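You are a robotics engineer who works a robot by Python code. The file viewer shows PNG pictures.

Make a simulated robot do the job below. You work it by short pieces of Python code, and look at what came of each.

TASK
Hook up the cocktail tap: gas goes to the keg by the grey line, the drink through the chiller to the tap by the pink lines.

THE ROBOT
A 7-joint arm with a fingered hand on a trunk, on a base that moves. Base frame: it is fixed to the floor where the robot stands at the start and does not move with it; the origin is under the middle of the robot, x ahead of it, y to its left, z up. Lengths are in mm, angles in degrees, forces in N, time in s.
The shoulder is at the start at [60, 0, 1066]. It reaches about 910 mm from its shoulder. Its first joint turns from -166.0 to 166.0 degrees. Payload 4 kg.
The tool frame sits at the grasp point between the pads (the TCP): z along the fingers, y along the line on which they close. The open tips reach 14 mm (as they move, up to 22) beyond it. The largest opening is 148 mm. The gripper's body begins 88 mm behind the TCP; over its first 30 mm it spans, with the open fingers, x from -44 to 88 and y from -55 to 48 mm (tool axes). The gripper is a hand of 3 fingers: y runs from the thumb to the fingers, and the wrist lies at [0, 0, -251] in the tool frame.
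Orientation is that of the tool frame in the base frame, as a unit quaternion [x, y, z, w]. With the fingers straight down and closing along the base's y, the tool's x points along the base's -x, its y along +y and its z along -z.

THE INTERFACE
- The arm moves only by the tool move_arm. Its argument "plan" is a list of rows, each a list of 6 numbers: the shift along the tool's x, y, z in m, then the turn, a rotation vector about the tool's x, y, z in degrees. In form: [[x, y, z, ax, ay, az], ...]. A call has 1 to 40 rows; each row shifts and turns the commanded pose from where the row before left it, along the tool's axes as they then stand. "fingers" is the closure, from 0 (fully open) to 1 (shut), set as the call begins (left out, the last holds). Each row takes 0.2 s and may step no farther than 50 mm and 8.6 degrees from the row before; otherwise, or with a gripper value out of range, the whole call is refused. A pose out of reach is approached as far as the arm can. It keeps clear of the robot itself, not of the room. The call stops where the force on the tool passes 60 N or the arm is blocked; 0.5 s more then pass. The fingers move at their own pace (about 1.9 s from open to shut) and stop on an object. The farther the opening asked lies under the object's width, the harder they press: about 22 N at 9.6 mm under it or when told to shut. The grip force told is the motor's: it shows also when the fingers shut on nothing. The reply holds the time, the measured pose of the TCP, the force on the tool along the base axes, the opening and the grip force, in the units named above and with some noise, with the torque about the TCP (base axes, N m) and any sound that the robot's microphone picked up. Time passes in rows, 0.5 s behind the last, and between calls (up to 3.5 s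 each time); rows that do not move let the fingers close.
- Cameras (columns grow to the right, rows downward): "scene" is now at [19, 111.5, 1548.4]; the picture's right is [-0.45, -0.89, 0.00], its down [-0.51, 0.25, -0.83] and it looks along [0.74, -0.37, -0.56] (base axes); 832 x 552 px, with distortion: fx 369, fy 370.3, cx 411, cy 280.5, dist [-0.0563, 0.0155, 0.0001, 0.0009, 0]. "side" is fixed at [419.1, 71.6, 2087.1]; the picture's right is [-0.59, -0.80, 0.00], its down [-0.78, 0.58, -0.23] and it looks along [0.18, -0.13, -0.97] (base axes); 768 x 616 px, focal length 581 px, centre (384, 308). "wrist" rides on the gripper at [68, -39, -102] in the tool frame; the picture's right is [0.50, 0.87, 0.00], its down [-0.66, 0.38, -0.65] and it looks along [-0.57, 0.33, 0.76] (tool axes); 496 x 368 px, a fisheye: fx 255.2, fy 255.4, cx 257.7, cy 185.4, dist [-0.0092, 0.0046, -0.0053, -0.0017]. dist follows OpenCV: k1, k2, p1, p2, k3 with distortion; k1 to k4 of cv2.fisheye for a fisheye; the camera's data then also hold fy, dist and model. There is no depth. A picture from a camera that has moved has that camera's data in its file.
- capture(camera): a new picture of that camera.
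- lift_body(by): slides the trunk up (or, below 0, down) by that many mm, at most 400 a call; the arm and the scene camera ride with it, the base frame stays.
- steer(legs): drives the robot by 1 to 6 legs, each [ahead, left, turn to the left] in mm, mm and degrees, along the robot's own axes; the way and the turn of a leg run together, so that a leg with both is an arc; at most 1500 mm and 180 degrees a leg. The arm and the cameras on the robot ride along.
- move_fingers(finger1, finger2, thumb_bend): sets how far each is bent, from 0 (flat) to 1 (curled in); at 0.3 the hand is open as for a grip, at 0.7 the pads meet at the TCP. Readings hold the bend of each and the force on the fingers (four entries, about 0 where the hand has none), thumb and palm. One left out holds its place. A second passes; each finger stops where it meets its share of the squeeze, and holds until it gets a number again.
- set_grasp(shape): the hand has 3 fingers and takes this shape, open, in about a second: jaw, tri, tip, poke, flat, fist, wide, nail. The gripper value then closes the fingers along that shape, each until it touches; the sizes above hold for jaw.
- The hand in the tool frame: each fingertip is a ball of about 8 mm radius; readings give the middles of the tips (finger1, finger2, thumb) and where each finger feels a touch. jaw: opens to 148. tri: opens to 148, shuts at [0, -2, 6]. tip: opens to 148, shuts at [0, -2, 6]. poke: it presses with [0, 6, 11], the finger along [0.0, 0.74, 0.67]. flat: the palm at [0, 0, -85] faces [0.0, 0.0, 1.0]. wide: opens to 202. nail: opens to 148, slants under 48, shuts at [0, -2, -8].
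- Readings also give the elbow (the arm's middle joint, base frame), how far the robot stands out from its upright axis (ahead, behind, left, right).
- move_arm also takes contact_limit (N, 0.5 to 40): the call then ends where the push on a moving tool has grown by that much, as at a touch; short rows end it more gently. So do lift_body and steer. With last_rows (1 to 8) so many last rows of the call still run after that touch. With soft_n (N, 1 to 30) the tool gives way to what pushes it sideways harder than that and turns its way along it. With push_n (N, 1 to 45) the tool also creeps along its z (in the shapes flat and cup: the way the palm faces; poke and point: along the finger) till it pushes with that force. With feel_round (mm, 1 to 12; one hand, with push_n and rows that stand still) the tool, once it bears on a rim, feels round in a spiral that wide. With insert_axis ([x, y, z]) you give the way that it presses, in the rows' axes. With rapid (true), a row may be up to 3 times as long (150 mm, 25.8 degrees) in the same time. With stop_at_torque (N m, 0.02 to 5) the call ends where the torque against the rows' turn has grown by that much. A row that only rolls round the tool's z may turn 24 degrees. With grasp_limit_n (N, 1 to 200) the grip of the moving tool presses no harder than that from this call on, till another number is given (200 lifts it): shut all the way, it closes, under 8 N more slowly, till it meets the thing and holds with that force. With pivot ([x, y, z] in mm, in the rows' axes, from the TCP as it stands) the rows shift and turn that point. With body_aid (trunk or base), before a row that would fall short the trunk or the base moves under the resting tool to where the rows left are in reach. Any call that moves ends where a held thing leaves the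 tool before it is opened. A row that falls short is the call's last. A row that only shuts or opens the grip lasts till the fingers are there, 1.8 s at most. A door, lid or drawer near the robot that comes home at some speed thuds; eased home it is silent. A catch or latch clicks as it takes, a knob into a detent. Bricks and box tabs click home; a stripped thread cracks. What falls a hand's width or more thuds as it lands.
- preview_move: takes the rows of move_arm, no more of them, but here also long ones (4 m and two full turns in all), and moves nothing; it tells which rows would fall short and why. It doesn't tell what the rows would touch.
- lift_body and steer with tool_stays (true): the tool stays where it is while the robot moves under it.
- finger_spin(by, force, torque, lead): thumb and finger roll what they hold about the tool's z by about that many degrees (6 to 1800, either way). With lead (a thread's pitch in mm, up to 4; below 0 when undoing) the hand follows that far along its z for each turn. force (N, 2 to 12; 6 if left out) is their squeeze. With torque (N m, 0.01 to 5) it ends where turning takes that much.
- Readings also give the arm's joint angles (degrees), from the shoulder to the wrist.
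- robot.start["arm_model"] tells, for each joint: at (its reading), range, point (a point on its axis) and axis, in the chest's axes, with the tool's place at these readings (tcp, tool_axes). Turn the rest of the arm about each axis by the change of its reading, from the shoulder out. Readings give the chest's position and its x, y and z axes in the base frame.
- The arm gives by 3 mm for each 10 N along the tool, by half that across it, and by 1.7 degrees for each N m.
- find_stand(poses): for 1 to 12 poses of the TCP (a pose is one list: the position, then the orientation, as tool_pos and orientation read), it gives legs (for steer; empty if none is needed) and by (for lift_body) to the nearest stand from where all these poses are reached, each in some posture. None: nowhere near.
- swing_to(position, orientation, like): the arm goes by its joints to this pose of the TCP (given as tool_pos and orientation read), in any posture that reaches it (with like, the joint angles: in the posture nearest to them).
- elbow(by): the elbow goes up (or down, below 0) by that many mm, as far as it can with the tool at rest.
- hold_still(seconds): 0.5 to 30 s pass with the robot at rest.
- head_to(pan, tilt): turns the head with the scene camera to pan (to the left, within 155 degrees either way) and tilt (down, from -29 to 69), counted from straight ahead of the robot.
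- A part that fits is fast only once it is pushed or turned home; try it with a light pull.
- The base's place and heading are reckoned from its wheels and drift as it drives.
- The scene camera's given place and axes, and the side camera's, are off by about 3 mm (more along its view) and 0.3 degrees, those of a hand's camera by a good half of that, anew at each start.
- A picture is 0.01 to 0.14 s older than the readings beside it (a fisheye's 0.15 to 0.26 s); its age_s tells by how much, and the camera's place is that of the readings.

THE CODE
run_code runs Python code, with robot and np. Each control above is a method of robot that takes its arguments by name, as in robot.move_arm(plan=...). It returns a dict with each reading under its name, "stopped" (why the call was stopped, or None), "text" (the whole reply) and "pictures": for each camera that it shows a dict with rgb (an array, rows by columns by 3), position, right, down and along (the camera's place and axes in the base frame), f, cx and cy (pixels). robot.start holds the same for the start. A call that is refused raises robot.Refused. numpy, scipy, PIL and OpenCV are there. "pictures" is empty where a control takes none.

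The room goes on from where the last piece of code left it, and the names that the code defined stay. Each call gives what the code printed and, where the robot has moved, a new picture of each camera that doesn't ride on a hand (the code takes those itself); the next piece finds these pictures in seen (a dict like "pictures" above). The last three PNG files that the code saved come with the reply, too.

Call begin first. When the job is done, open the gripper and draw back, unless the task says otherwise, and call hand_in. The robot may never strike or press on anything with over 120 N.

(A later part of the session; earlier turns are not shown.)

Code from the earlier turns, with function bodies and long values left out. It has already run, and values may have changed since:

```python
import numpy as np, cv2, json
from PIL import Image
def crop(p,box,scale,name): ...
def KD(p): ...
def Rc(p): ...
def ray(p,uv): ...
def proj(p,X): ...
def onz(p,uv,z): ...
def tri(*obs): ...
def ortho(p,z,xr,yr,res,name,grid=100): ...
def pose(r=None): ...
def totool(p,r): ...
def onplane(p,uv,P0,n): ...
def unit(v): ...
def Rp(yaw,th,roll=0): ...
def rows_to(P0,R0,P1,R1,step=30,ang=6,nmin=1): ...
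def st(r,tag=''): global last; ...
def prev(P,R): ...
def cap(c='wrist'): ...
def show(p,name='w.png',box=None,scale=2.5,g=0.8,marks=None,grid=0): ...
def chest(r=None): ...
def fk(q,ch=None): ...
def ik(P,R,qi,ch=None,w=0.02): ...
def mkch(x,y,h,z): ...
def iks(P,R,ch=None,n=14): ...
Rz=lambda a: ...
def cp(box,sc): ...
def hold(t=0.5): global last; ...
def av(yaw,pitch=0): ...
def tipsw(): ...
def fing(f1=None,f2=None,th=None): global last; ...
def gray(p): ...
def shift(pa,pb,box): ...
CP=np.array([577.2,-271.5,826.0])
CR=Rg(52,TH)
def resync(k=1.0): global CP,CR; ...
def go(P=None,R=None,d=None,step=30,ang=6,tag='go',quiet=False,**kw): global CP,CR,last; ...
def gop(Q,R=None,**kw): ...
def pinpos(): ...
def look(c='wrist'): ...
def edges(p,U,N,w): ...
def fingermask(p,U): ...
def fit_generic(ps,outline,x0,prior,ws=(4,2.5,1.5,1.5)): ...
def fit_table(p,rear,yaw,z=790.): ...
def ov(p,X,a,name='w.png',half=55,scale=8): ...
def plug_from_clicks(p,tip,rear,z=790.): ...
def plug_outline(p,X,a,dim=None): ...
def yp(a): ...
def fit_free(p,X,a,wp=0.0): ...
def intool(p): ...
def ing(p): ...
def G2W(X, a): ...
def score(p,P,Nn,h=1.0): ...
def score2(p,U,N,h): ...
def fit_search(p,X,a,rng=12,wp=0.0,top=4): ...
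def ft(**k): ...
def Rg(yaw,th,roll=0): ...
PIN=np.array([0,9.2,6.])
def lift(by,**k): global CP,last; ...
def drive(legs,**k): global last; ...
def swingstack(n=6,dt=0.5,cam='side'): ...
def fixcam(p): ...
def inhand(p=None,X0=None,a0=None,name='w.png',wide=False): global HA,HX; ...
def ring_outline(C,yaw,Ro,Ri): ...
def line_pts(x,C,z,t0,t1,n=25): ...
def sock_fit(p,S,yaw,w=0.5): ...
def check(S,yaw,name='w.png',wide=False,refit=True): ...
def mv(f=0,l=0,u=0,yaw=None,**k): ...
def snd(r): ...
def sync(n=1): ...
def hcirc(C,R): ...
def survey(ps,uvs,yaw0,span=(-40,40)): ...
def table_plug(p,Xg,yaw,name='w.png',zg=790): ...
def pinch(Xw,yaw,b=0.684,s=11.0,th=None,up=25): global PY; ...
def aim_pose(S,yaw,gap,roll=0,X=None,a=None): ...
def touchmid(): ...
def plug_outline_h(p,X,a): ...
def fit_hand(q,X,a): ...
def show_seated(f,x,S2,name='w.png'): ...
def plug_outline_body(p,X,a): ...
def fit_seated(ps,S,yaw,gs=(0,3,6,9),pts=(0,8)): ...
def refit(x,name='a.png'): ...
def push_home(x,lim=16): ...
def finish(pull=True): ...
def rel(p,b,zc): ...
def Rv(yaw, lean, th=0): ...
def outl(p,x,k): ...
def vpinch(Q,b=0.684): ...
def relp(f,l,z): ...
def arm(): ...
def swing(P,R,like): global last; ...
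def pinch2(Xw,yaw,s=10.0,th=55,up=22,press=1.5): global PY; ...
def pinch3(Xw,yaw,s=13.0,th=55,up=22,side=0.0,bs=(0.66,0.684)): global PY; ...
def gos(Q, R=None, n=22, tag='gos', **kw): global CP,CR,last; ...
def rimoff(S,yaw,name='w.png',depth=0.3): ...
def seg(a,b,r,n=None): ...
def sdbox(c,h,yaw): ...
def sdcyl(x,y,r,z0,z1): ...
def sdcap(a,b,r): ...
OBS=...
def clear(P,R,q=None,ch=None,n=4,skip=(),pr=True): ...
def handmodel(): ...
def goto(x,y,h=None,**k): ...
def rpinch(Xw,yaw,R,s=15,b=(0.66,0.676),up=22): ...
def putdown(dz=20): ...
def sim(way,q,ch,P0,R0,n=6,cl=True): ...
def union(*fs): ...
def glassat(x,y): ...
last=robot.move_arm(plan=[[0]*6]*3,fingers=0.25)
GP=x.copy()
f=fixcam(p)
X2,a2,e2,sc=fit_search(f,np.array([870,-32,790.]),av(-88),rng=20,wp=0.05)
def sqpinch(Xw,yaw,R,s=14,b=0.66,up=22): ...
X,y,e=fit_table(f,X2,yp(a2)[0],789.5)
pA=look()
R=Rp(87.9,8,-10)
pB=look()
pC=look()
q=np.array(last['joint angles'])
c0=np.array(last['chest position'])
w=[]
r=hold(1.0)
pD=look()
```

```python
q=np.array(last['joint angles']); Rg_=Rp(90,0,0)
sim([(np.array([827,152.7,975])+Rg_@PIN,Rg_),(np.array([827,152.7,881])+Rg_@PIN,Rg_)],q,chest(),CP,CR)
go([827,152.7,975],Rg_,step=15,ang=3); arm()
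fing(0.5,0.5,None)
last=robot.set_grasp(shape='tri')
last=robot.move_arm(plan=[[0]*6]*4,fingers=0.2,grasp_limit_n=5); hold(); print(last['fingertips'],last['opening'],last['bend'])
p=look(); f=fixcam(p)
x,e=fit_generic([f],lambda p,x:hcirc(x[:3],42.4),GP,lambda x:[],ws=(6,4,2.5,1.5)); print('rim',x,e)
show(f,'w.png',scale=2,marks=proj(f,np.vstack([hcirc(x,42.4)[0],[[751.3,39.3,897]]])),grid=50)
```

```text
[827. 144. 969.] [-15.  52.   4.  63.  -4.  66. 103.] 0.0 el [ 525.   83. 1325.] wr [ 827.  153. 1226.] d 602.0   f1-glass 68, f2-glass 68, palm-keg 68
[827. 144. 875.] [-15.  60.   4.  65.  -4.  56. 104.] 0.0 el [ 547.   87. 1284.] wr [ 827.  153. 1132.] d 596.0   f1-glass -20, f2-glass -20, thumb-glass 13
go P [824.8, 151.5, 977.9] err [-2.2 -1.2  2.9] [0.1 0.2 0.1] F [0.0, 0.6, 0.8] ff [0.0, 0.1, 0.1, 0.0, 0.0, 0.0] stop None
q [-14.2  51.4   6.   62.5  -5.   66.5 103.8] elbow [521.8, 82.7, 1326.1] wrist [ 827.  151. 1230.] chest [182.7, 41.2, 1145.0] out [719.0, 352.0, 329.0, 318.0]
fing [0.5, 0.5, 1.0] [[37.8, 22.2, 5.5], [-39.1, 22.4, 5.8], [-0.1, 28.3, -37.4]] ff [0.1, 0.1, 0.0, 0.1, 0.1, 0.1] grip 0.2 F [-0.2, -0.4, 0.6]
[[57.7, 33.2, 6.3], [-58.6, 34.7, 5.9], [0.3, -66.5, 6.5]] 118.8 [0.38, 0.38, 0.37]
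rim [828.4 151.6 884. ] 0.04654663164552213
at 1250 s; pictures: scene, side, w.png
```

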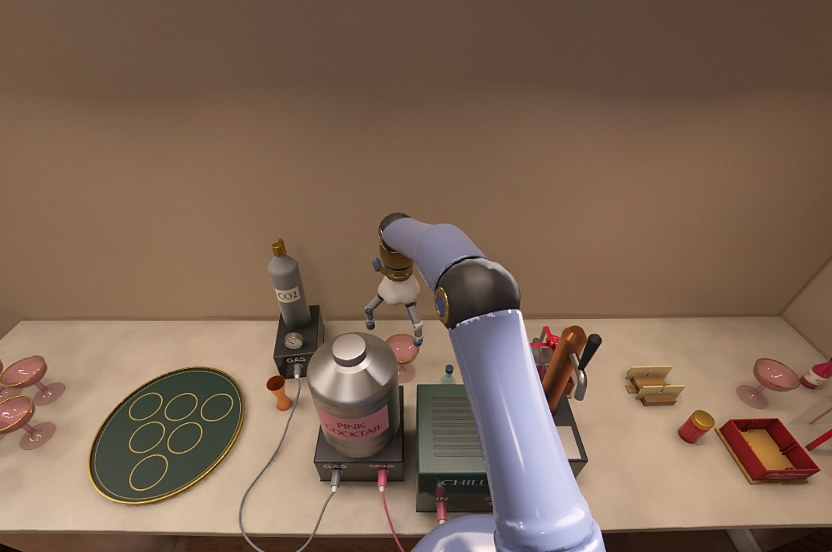

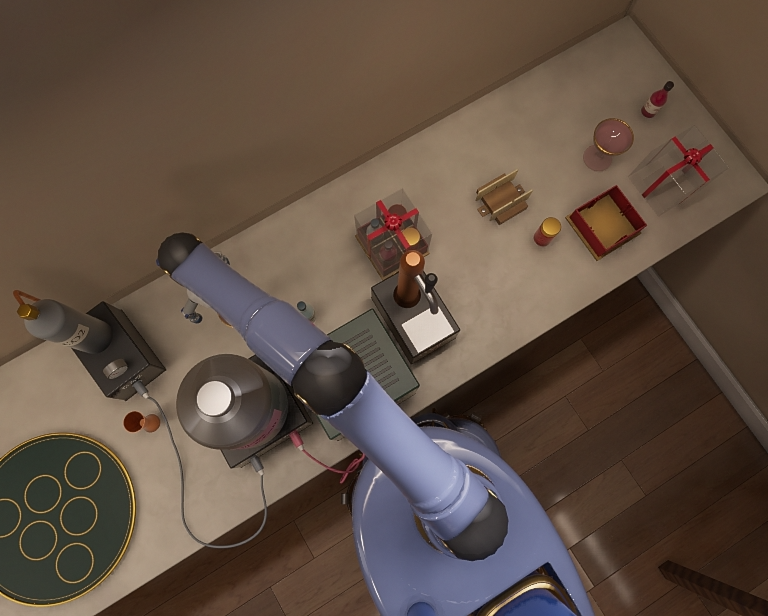

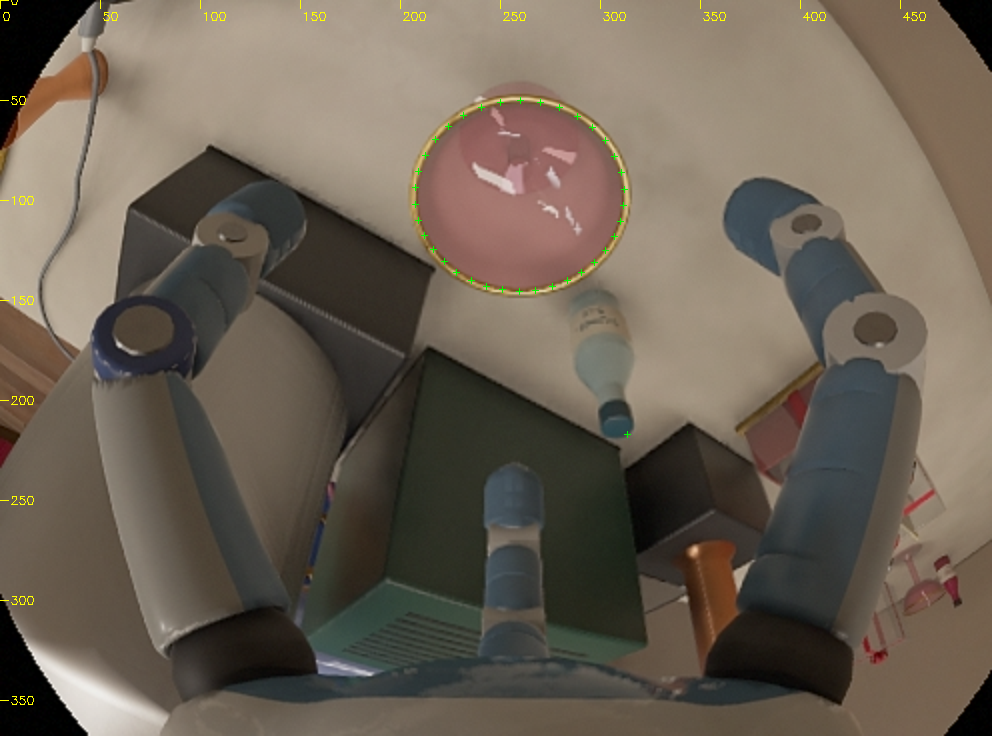

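```python
G1=np.array([828.2,151.7,0])
go(G1+[0,0,912],step=10,quiet=True,contact_limit=3)
r=go(G1+[0,0,877.8],step=4,contact_limit=2)
if not r['stopped']:
    last=robot.move_arm(plan=[[0]*6]*3,fingers=0.35,grasp_limit_n=5); hold(); print(last['fingertips'],last['finger forces'])
    last=robot.move_arm(plan=[[0]*6]*8,fingers=0.58,grasp_limit_n=5); hold(1); print(last['fingertips'],last['finger forces'],last['gripper_force'],last.get('touch'),last['force']); snd(last)
    go(d=[0,0,12],step=2); hold(1); print(last['mean force'],last['finger forces'],last.get('touch'))
p=look(); show(p,'w.png',scale=1.5)
```

```text
go P [828.4, 150.8, 880.2] err [ 0.2 -0.9  2.4] [0.1 0.3 0.1] F [0.7, 0.3, -0.4] ff [0.0, 0.0, 0.0, 0.1, 0.1, 0.0] stop None
[[49.3, 27.8, 5.9], [-48.7, 27.9, 5.9], [-0.4, -56.5, 6.3]] [0.0, 0.0, 0.1, 0.0, 0.1, 0.0]
[[40.6, 23.3, 5.6], [-42.3, 24.3, 6.2], [0.1, -48.1, 4.8]] [4.0, 4.6, 0.1, 0.0, 4.1, 0.0] 4.6 [[36.5, 21.4, 5.9], [-37.8, 21.4, 4.6], [0.4, -42.1, 1.1]] [0.0, 0.8, -1.4]
go P [829.2, 151.8, 891.7] err [1.  0.1 1.9] [0.1 0.2 0.1] F [0.9, 0.3, -1.4] ff [4.1, 4.7, 0.0, 0.0, 4.1, 0.0] stop None
[0.15, -0.17, -1.25] [4.2, 4.2, 0.0, 0.1, 3.6, 0.0] [[36.6, 20.7, 5.6], [-36.5, 20.9, 4.6], [-0.4, -42.5, 1.4]]
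at 1264 s; pictures: scene, side, w.png
```

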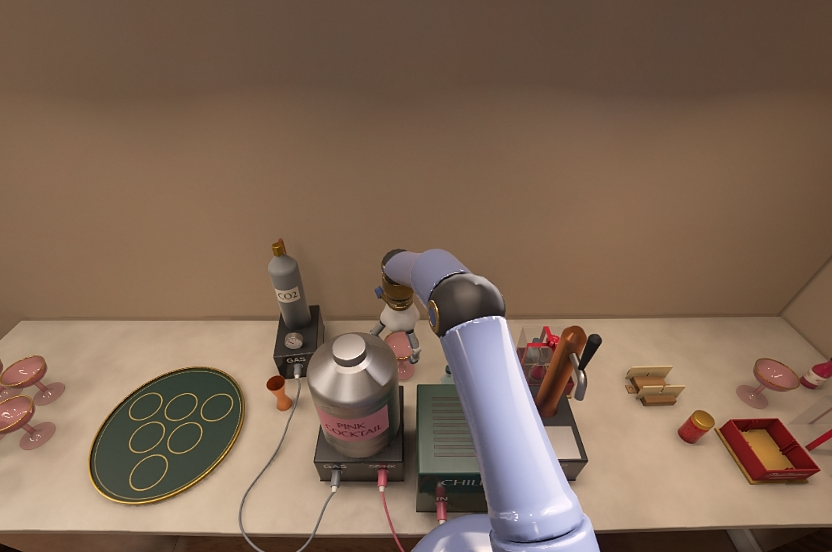

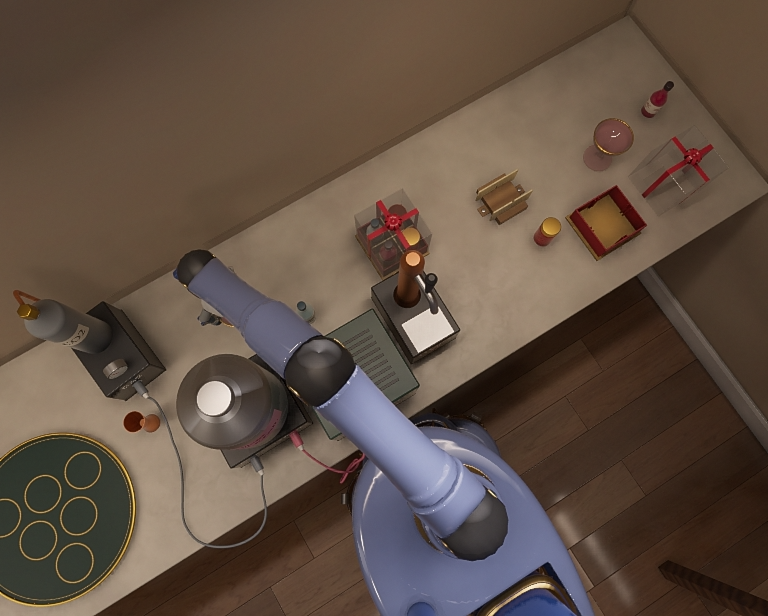

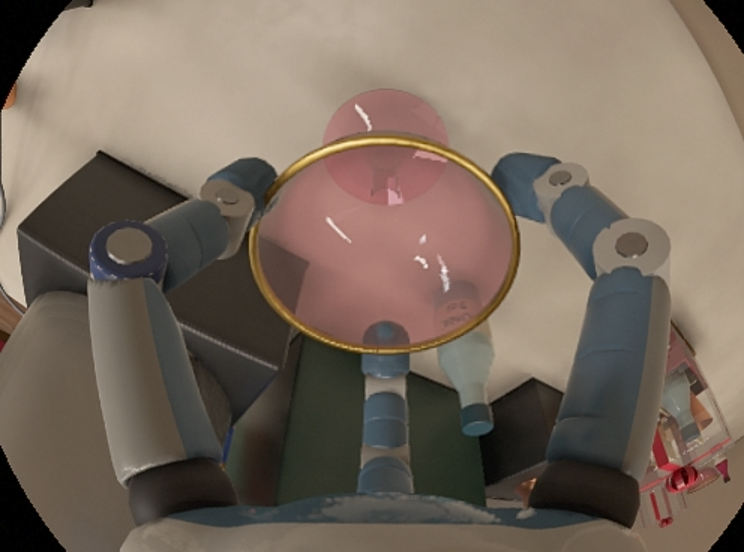

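```python
z=CP[2]
go([849,110,z],step=8,contact_limit=3,quiet=True); go([849,30,z],step=8,contact_limit=3,quiet=True); go([842,9.3,z],step=6,contact_limit=3)
r=go(d=[0,0,-16],step=0.7,contact_limit=1.6); hold(1); print(CP,last['mean force']); snd(r)
for i in range(4):
    if last['mean force'][2]>-0.25: break
    go(d=[0,0,-0.4],quiet=True); hold(1); print(last['mean force'])
last=robot.move_arm(plan=[[0]*6]*4,fingers=0.40); hold(); print(last['finger forces']); snd(last)
last=robot.move_arm(plan=[[0]*6]*3,fingers=0.25); hold()
go(d=[0,0,30],step=5,contact_limit=2); go(d=[0,0,60],step=12,quiet=True)
p=look(); f=fixcam(p); x,e=fit_generic([f],lambda p,x:hcirc(x[:3],42.4),[841,9.6,888],lambda x:[],ws=(6,4,2.5,1.5)); print('rim',x,e)
show(f,'w.png',scale=1.5,marks=proj(f,hcirc(x,42.4)[0]))
OBS['glass']=glassat(x[0],x[1])
```

```text
go P [841.8, 9.5, 890.1] err [-0.2  0.2  0.3] [0.2 0.2 0.1] F [-0.2, 0.6, -0.2] ff [3.9, 4.4, 0.0, 0.1, 4.2, 0.0] stop None
go P [842.1, 8.6, 879.7] err [ 0.1 -0.7  5.9] [0.1 0.2 0.1] F [1.0, -0.1, -0.8] ff [3.9, 4.5, 0.0, 0.0, 3.8, 0.0] stop stopped in row 20: the force on the tool changed by as much as was asked; the commanded pose now lies on the row's line, as far along as the tool got
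[842.1   8.6 879.7] [-0.13, 0.02, -1.12]
[-0.37, 0.07, 0.2]
[0.0, 0.0, 0.1, 0.0, 0.0, 0.1]
go P [842.0, 9.6, 908.6] err [-0.1  1.  -0.7] [-0. -0. -0.] F [0.6, -0.2, 0.2] ff [0.1, 0.0, 0.1, 0.1, 0.0, 0.0] stop None
rim [841.6   9.5 887.2] 0.10635669485487854
at 1286 s; pictures: scene, side, w.png
```

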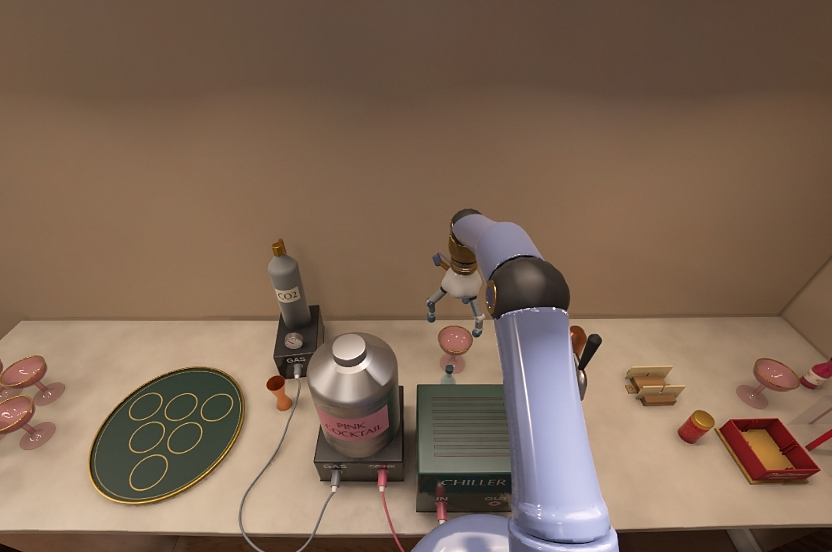

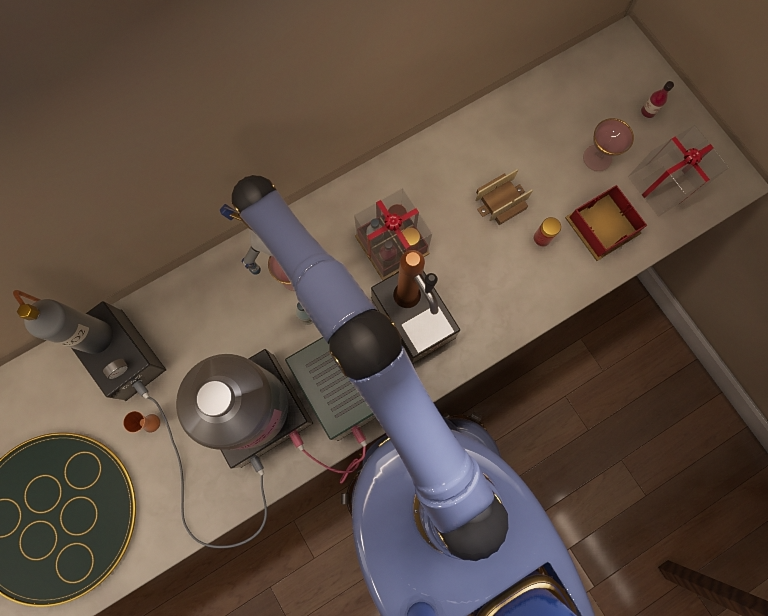

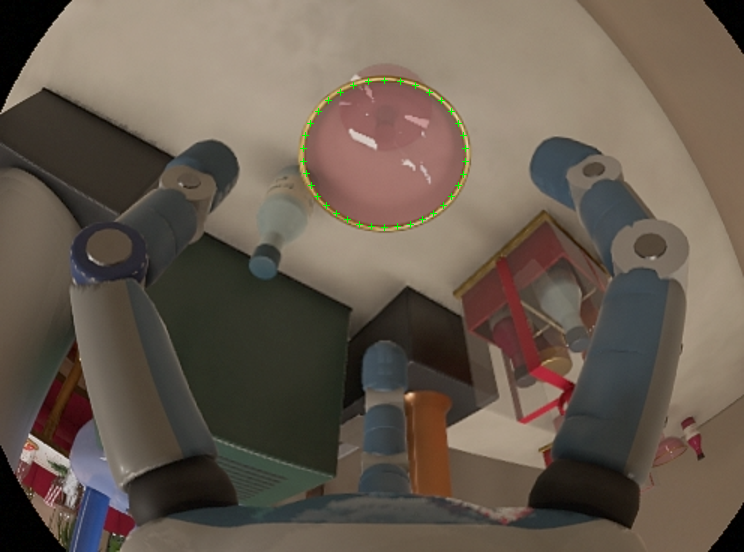

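```python
go([800,15,1080],Rp(90,3,-5),step=20,quiet=True,grasp_limit_n=200)
fing(0.53,0.53,1.0); fing(0.612,0.612,None)
go([660,15,1090],Rp(90,5,-5),step=25,quiet=True); arm()
goto(-200,0); arm()
gop(relp(470,-20,900),Rp(88,12,-3),step=25,quiet=True); arm()
```

```text
fing [0.53, 0.53, 0.93] [[33.5, 20.0, 6.2], [-33.6, 20.3, 5.8], [0.2, 20.0, -26.0]] ff [0.1, 0.0, 0.1, 0.0, 0.1, 0.0] grip 0.1 F [-0.7, 0.5, 0.4]
fing [0.61, 0.61, 0.99] [[20.8, 12.3, 6.2], [-20.6, 12.7, 6.0], [-0.2, 27.8, -38.3]] ff [0.0, 0.1, 0.1, 0.1, 0.0, 0.0] grip 0.0 F [-0.6, -0.5, -0.7]
q [  4.7  10.7   5.1 109.4   5.7  55.5  81.2] elbow [339.2, 18.5, 1466.9] wrist [ 637.   -8. 1339.] chest [183.0, 41.4, 1145.0] out [556.0, 352.0, 329.0, 318.0]
base [-200.0, -0.2, -6.4] tool [276.5, -27.5, 1088.6] stop None ff [0.0, 0.1, 0.0, 0.0, 0.0, 0.0]
q [  4.6  10.9   5.1 109.1   5.7  55.8  81.2] elbow [-40.4, -23.4, 1466.6] wrist [ 256.  -51. 1338.] chest [-199.2, -0.9, 1144.0] out [557.0, 348.0, 329.0, 301.0]
q [ 14.6  31.9   6.3 117.1  16.6  32.4  62.1] elbow [57.5, -77.3, 1411.6] wrist [ 252. -116. 1154.] chest [-199.5, -0.8, 1144.1] out [556.0, 348.0, 329.0, 301.0]
at 1298 s; pictures: scene, side
```

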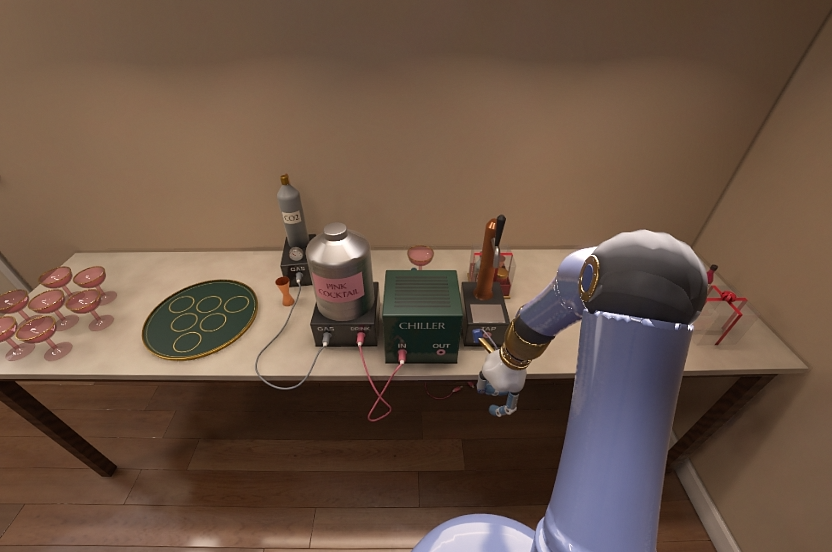

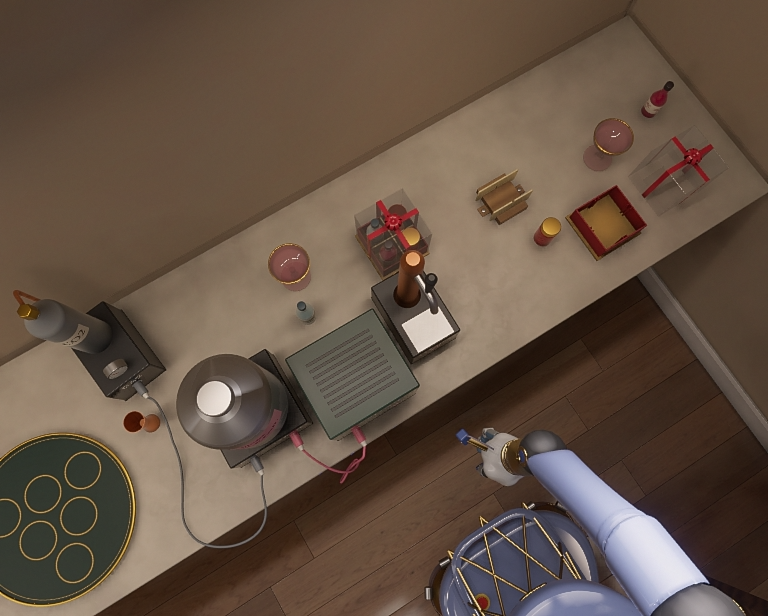

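```python
lift(-380); lift(-190); arm()
sc0=cap('scene')
show(sc0,'a.png',box=(380,270,540,360),scale=7,g=0.55,grid=10)
```

```text
lift [265.4, -64.0, 528.3] [-199.0, 391.0] None
lift [265.1, -63.7, 338.0] [-9.0, 581.0] None
q [ 15.6  32.1   7.3 117.1  16.4  32.2  62.1] elbow [57.9, -80.7, 840.1] wrist [ 252. -116.  582.] chest [-199.0, 0.0, 574.0] out [556.0, 348.0, 329.0, 301.0]
at 1307 s; pictures: scene, side, a.png
```

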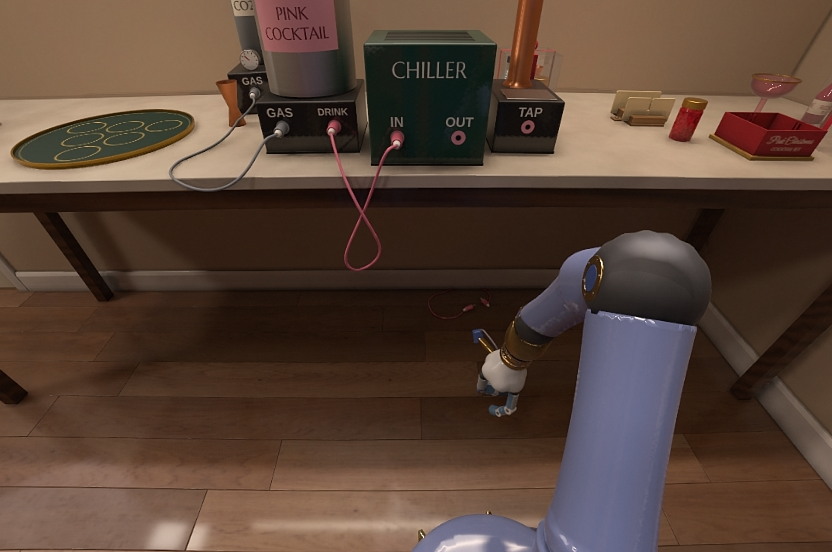

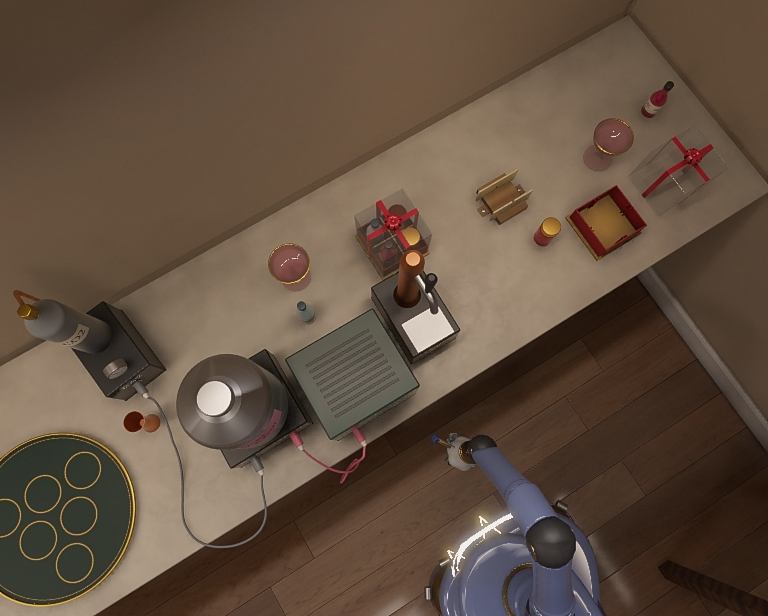

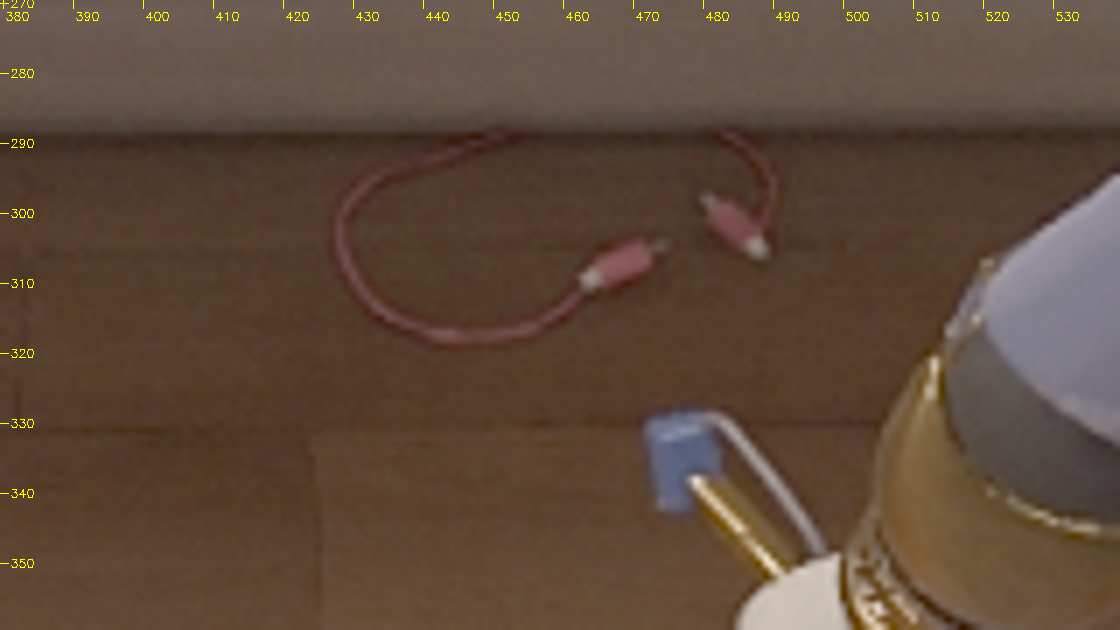

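```python
c=cp((380,270,540,360),7)
for nm,t,b in [('A',c(662,245),c(600,273)),('B',c(705,198),c(750,240))]:
    T=onz(sc0,t,9); B=onz(sc0,b,9); print(nm,'rear',B,'tip',T,yp(unit(T-B)),np.linalg.norm(T-B))
    if nm=='A': XF,YF=B,yp(unit(T-B))[0]
print([onz(sc0,c(*u),3).round() for u in [(540,320),(470,340),(380,315),(340,225),(400,170),(500,135),(730,135),(772,185)]],onz(sc0,c(600,133),0))
OBS['apron']=sdbox((735,0,735),(280,1200,42),-4.8); OBS['loop']=sdcap((410,170,640),(410,140,780),35)
q=np.array(last['joint angles'])
way=[(relp(470,-20,130),Rp(88,12,0)),(relp(470,0,110),Rp(150,12,0)),(relp(480,0,110),Rp(215,12,0)),(relp(500,0,100),Rp(285,15,0)),(relp(600,-60,80),Rp(300,45,0))]
q1,P1,R1=sim(way,q,chest(),CP,CR)
for bx,by in [(220,-150),(220,-220),(190,-150)]:
    ch=mkch(bx,by,-6,569); P0,R0,_=fk(q1,ch); print(P0.round(),end=''); clear(P0,R0,q1,ch)
    sim([(XF+13*av(YF),Rp(YF,55))],q1,ch,P0,R0)
```

```text
A rear [ 874.4 -185.9    9. ] tip [ 893.2 -226.9    9. ] [-65.4   0. ] 45.08409915211777
B rear [ 891.6 -279.     9. ] tip [ 929.7 -261.9    9. ] [24.2  0. ] 41.75016034744372
[array([ 847., -146.,    3.]), array([ 836., -103.,    3.]), array([861., -56.,   3.]), array([937., -44.,   3.]), array([980., -87.,   3.]), array([1005., -153.,    3.]), array([ 990., -294.,    3.]), array([ 943., -307.,    3.])] [1003.7 -215.7    0. ]
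[265. -72. 130.] [ 16.  64.   8. 105.  16.  15.  58.] 0.0 el [ 157. -122.  691.] wr [ 263. -117.  383.] d 459.0   fore-counter 164, fore-apron 188, upper-counter 209
[267. -53. 110.] [ 10.  69.   9.  96. -10.  27.  27.] 0.0 el [177. -90. 662.] wr [306. -75. 363.] d 497.0   fore-counter 160, fore-apron 179, upper-counter 182
[277. -54. 110.] [  5.  69.  10.  95. -36.  30.  -8.] 0.0 el [184. -62. 660.] wr [313. -28. 363.] d 500.0   fore-counter 156, fore-apron 175, upper-counter 179
[297. -56. 100.] [ -5.  69.   3. 101. -70.  18. -37.] 0.0 el [188. -13. 662.] wr [282.  -0. 350.] d 477.0   fore-counter 158, fore-apron 177, upper-counter 178
[ 390. -127.   80.] [-24.  85. -17.  84. -91.  27. -14.] 0.0 el [186.  86. 566.] wr [302.  25. 268.] d 538.0   fore-loop 139, upper-loop 152, fore-counter 187
[ 810. -277.   86.]   upper-apron 66, upper-counter 71, fore-apron 74, fore-counter 80
[ 880. -198.    9.] [-22. 118.  -0.  19. -70.  59. -52.] 6.4 el [550. -81. 379.] wr [789. -14. 168.] d 663.0   upper-apron 75, upper-counter 79, fore-apron 91
[ 810. -347.   86.]   upper-apron 66, upper-counter 71, fore-apron 74, fore-counter 80
[ 880. -198.    9.] [-28. 118.   0.  17. -65.  62. -52.] 20.6 el [ 539. -120.  379.] wr [776. -23. 178.] d 664.0   upper-apron 74, upper-counter 78, fore-apron 91
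[ 780. -277.   86.]   upper-apron 67, upper-counter 72, fore-apron 74, fore-counter 80
[ 880. -198.    9.] [-20. 118.   0.  16. -69.  57. -55.] 24.7 el [521. -87. 379.] wr [771. -23. 180.] d 664.0   upper-apron 78, upper-counter 82, fore-apron 93
at 1307 s; pictures: none, as the robot has not moved
```

```python
for Q_,R_ in way[:4]+[(relp(600,-100,60),Rp(296,53,0))]:
    r=gop(Q_,R_,step=25,ang=7,quiet=True)
    if r['stopped']: break
arm()
q=np.array(last['joint angles']); c0=np.array(last['chest position'])
for path in [[(-200,0),(-100,-90),(240,-75)]]:
    for a_,b_ in zip(path[:-1],path[1:]):
        for t in np.linspace(0,1,5):
            x_,y_=np.array(a_)+t*(np.array(b_)-a_); ch=mkch(x_,y_,-6.4,c0[2]); P0,R0,pts=fk(q,ch); print(round(x_),round(y_),P0.round(),pts[3].round(),end=''); clear(P0,R0,q,ch,n=3)
ch=mkch(245,-75,-6.4,c0[2]); sim([(XF+13*av(YF),Rp(YF,55))],q,ch,*fk(q,ch)[:2])
```

```text
q [-25.7  94.6 -22.1  76.6 -83.1  31.2 -12.9] elbow [178.2, 89.6, 513.6] wrist [300.  11. 223.] chest [-198.6, -1.2, 575.4] out [635.0, 348.0, 329.0, 301.0]
-200 0 [ 386. -170.   73.] [178.  90. 515.]   upper-loop 178, fore-loop 182, upper-counter 253
-175 -22 [ 411. -193.   73.] [203.  68. 515.]   upper-loop 165, fore-loop 169, upper-counter 231
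-150 -45 [ 436. -215.   73.] [228.  45. 515.]   upper-loop 156, fore-loop 160, upper-counter 211
-125 -68 [ 461. -238.   73.] [253.  23. 515.]   upper-loop 152, fore-loop 156, upper-counter 192
-100 -90 [ 486. -260.   73.] [278.   0. 515.]   upper-loop 151, fore-loop 155, upper-counter 174
-100 -90 [ 486. -260.   73.] [278.   0. 515.]   upper-loop 151, fore-loop 155, upper-counter 174
-15 -86 [ 571. -256.   73.] [363.   4. 515.]   upper-loop 116, fore-loop 120, upper-counter 133
70 -82 [ 656. -253.   73.] [448.   8. 515.]   upper-loop 111, upper-apron 114, upper-counter 115
155 -79 [ 741. -249.   73.] [533.  12. 515.]   upper-apron 98, upper-counter 98, fore-apron 120
240 -75 [ 826. -245.   73.] [618.  15. 515.]   upper-apron 82, upper-counter 83, fore-apron 120
[ 880. -198.    9.] [-20. 110. -11.  41. -71.  47. -38.] 0.0 el [602. -19. 426.] wr [795. -11. 164.] d 644.0   upper-apron 84, upper-counter 85, fore-apron 130
at 1318 s; pictures: scene, side
```

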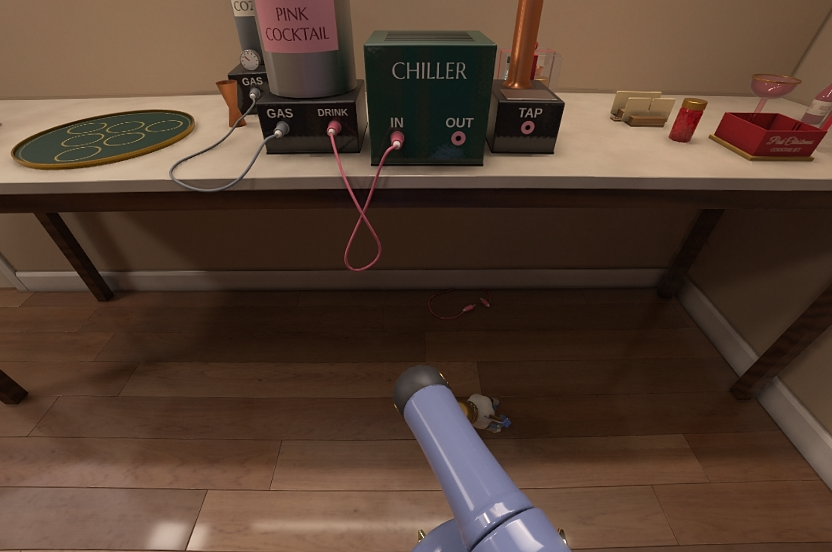

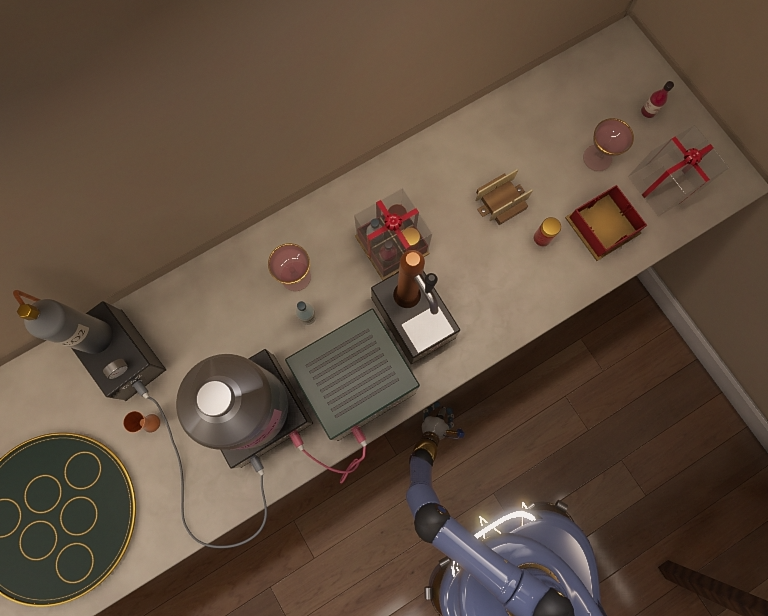

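```python
goto(-100,-90); goto(150,-80); goto(243,-75,contact_limit=15); arm()
gop(XF-22*av(YF)-12*av(YF+90)+[0,0,34],Rp(YF,55),step=10,contact_limit=4); arm()
p=look(); f=fixcam(p)
X2,a2,e2,sc=fit_search(f,XF+[0,0,2],av(YF),rng=30,wp=0.05); print(X2,yp(a2),e2,sc)
show(f,'w.png',scale=2,g=0.6,marks=proj(f,plug_outline(f,X2,a2)[0]),grid=50)
```

```text
base [-100.0, -92.7, -6.2] tool [486.1, -257.8, 72.3] stop None ff [0.0, 0.1, 0.0, 0.0, 0.1, 0.0]
base [158.0, -80.8, -6.6] tool [744.2, -251.8, 71.8] stop None ff [0.0, 0.0, 0.1, 0.0, 0.1, 0.0]
base [245.3, -72.6, -6.4] tool [829.2, -244.6, 71.8] stop None ff [0.0, 0.1, 0.0, 0.0, 0.1, 0.1]
q [-25.8  94.7 -22.2  76.6 -83.1  31.1 -12.7] elbow [622.6, 16.5, 513.1] wrist [743. -63. 223.] chest [244.3, -73.0, 575.1] out [635.0, 330.0, 329.0, 306.0]
go P [852.8, -172.5, 53.4] err [-1.7 -1.3 -0.6] [ 0.  -0.  -0.1] F [0.1, 0.1, 0.4] ff [0.0, 0.1, 0.0, 0.1, 0.1, 0.0] stop None
q [-26.5  99.7 -13.4  60.8 -72.   44.4 -27.3] elbow [612.4, 25.2, 485.5] wrist [769.  15. 198.] chest [244.3, -73.0, 575.1] out [651.0, 330.0, 329.0, 306.0]
[ 863.5 -186.4   19.2] [-62.9  -5.3] 0.09802811346854043 1.2086438323270197
at 1329 s; pictures: scene, side, w.png
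```

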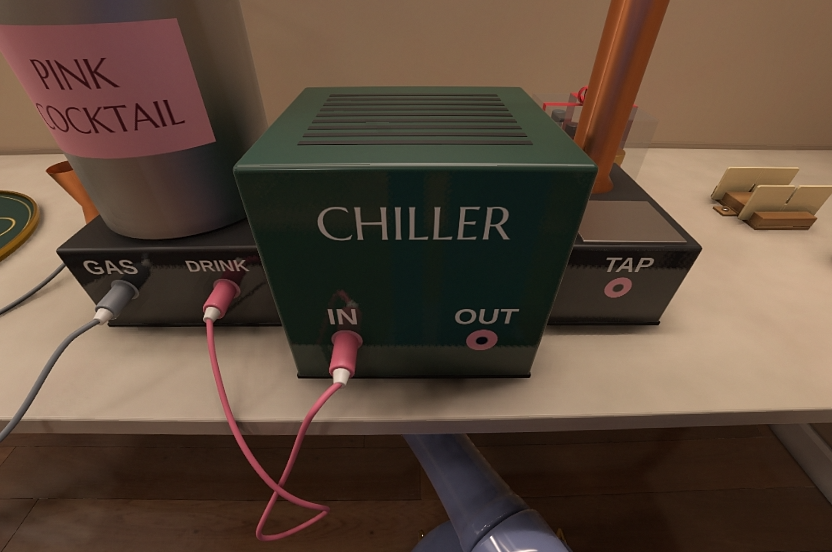

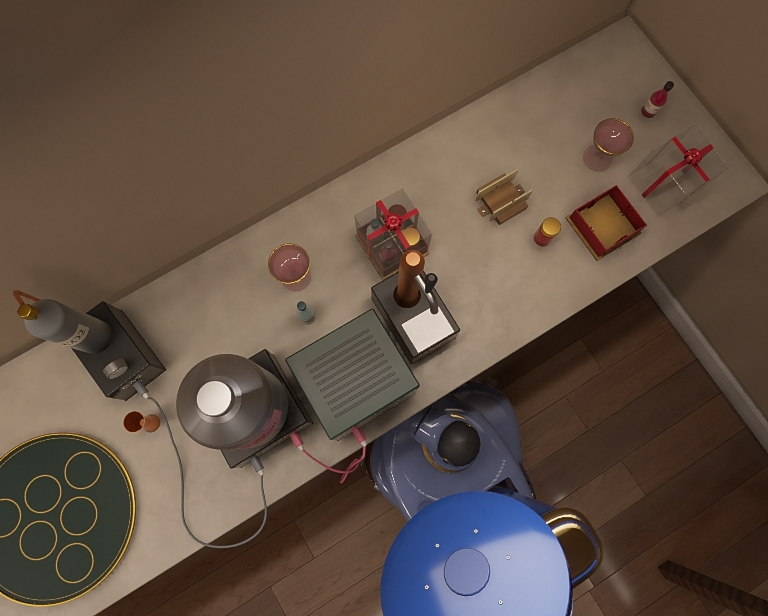

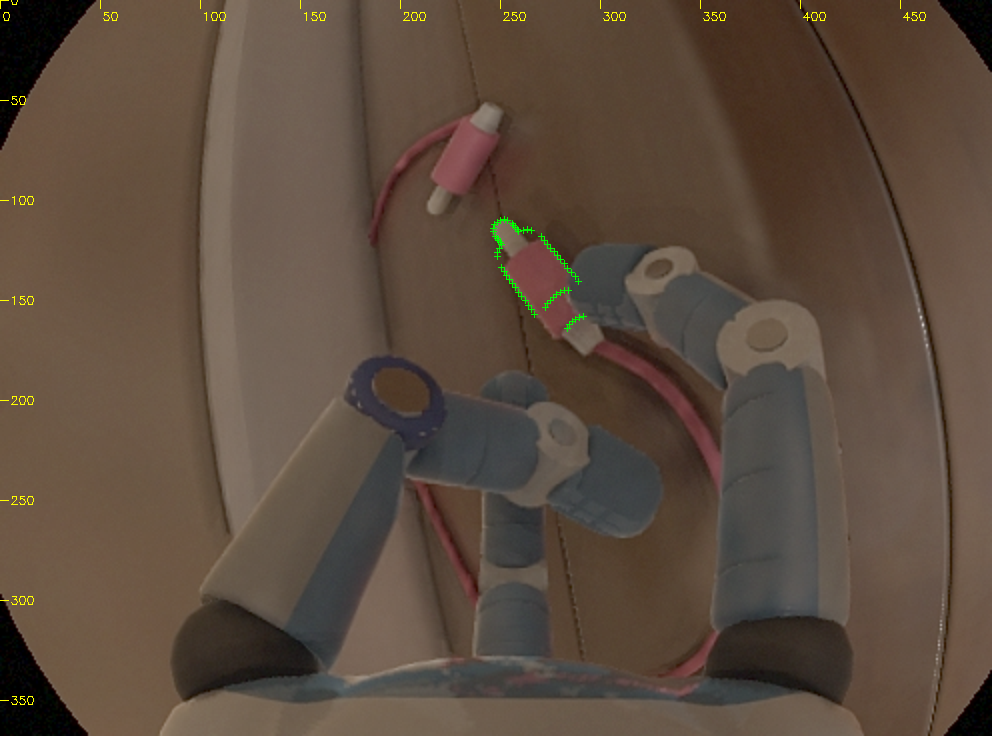

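```python
B=onz(f,(286,161),12); Fr=onz(f,(262,126),12); print(B,Fr,yp(unit(Fr-B)))
XF,YF=B,yp(unit(Fr-B))[0]
gop(XF-16*av(YF)-12*av(YF+90)+[0,0,25],Rp(YF,55),step=8,contact_limit=3)
p=look(); f=fixcam(p)
X2,a2,e2,sc=fit_search(f,XF,av(YF),rng=8,wp=0.05); print(X2,yp(a2),e2,sc)
ov(f,X2,a2,'a.png',half=70,scale=6)
```

```text
[ 866.6 -180.9   12. ] [ 878.6 -212.6   12. ] [-69.2   0. ]
go P [849.9, -171.1, 47.3] err [ 0.1 -0.5 -0.7] [0.2 0.  0.1] F [0.5, -0.2, 0.2] ff [0.0, 0.1, 0.1, 0.0, 0.0, 0.0] stop None
[ 861.7 -179.6   14.6] [-71.8  11.1] 0.21223665430905203 1.4996728164162727
at 1331 s; pictures: scene, side, a.png
```

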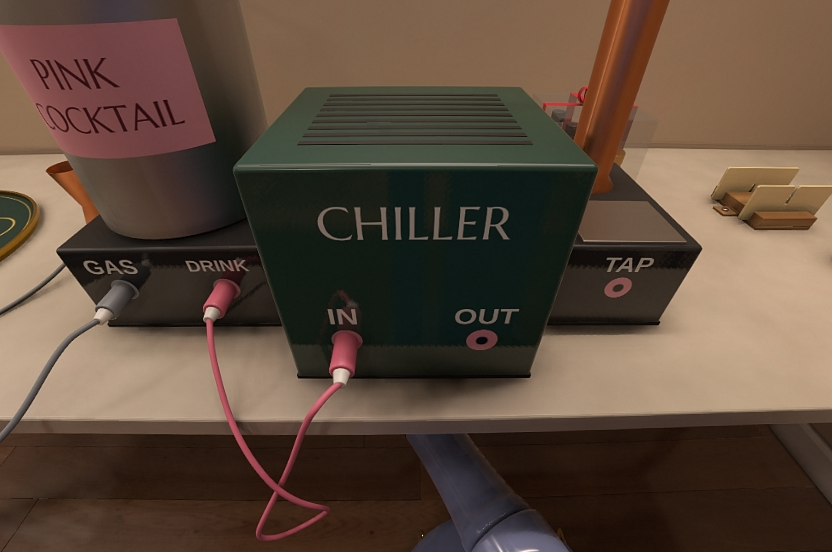

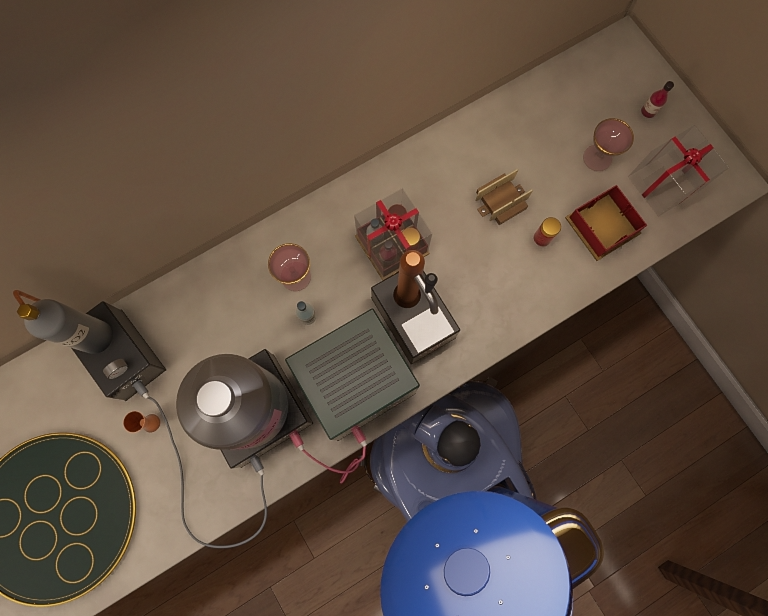

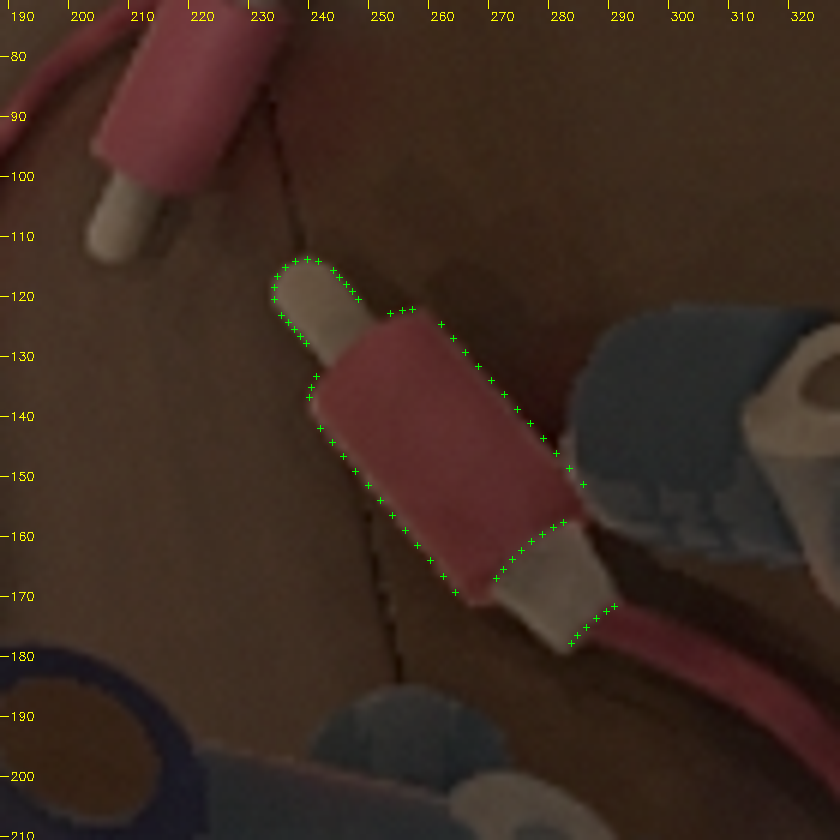

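```python
pv=[f]; Q0=pinpos()
gop(Q0+[-20,-15,12],Rp(YF,42,-12),step=8,ang=4,quiet=True); pv.append(fixcam(look()))
gop(Q0+[-25,10,10],Rp(YF,50,10),step=8,ang=4,quiet=True); pv.append(fixcam(look()))
for f_ in pv: 
    r_=fit_search(f_,X2,a2,rng=6,wp=0.02); print(r_[0],yp(r_[1]),r_[2:])
x,e=fit_generic(pv,lambda p,x:plug_outline(p,x[:3],av(x[3],x[4])),np.r_[X2,yp(a2)],lambda x:[],ws=(6,4,2.5,1.5)); print(x,e)
Image.fromarray(np.hstack([ov(f_,x[:3],av(x[3],x[4]),None,half=50,scale=5)[:495,:495] for f_ in pv])).save('w.png')
```

```text
[ 861.9 -179.7   14.4] [-71.9  11.2] (np.float64(0.17540556109284558), np.float64(1.4999201286595931))
[ 865.1 -181.9   10.2] [-73.6  12.4] (np.float64(0.2477912746547504), np.float64(1.3741076007564819))
[ 862.3 -181.6   11.7] [-73.1  12.3] (np.float64(0.021299265120531347), np.float64(1.4307212880366516))
[ 866.7 -182.7    7.8  -74.5   14.7] 0.31411991266228156
at 1334 s; pictures: scene, side, w.png
```

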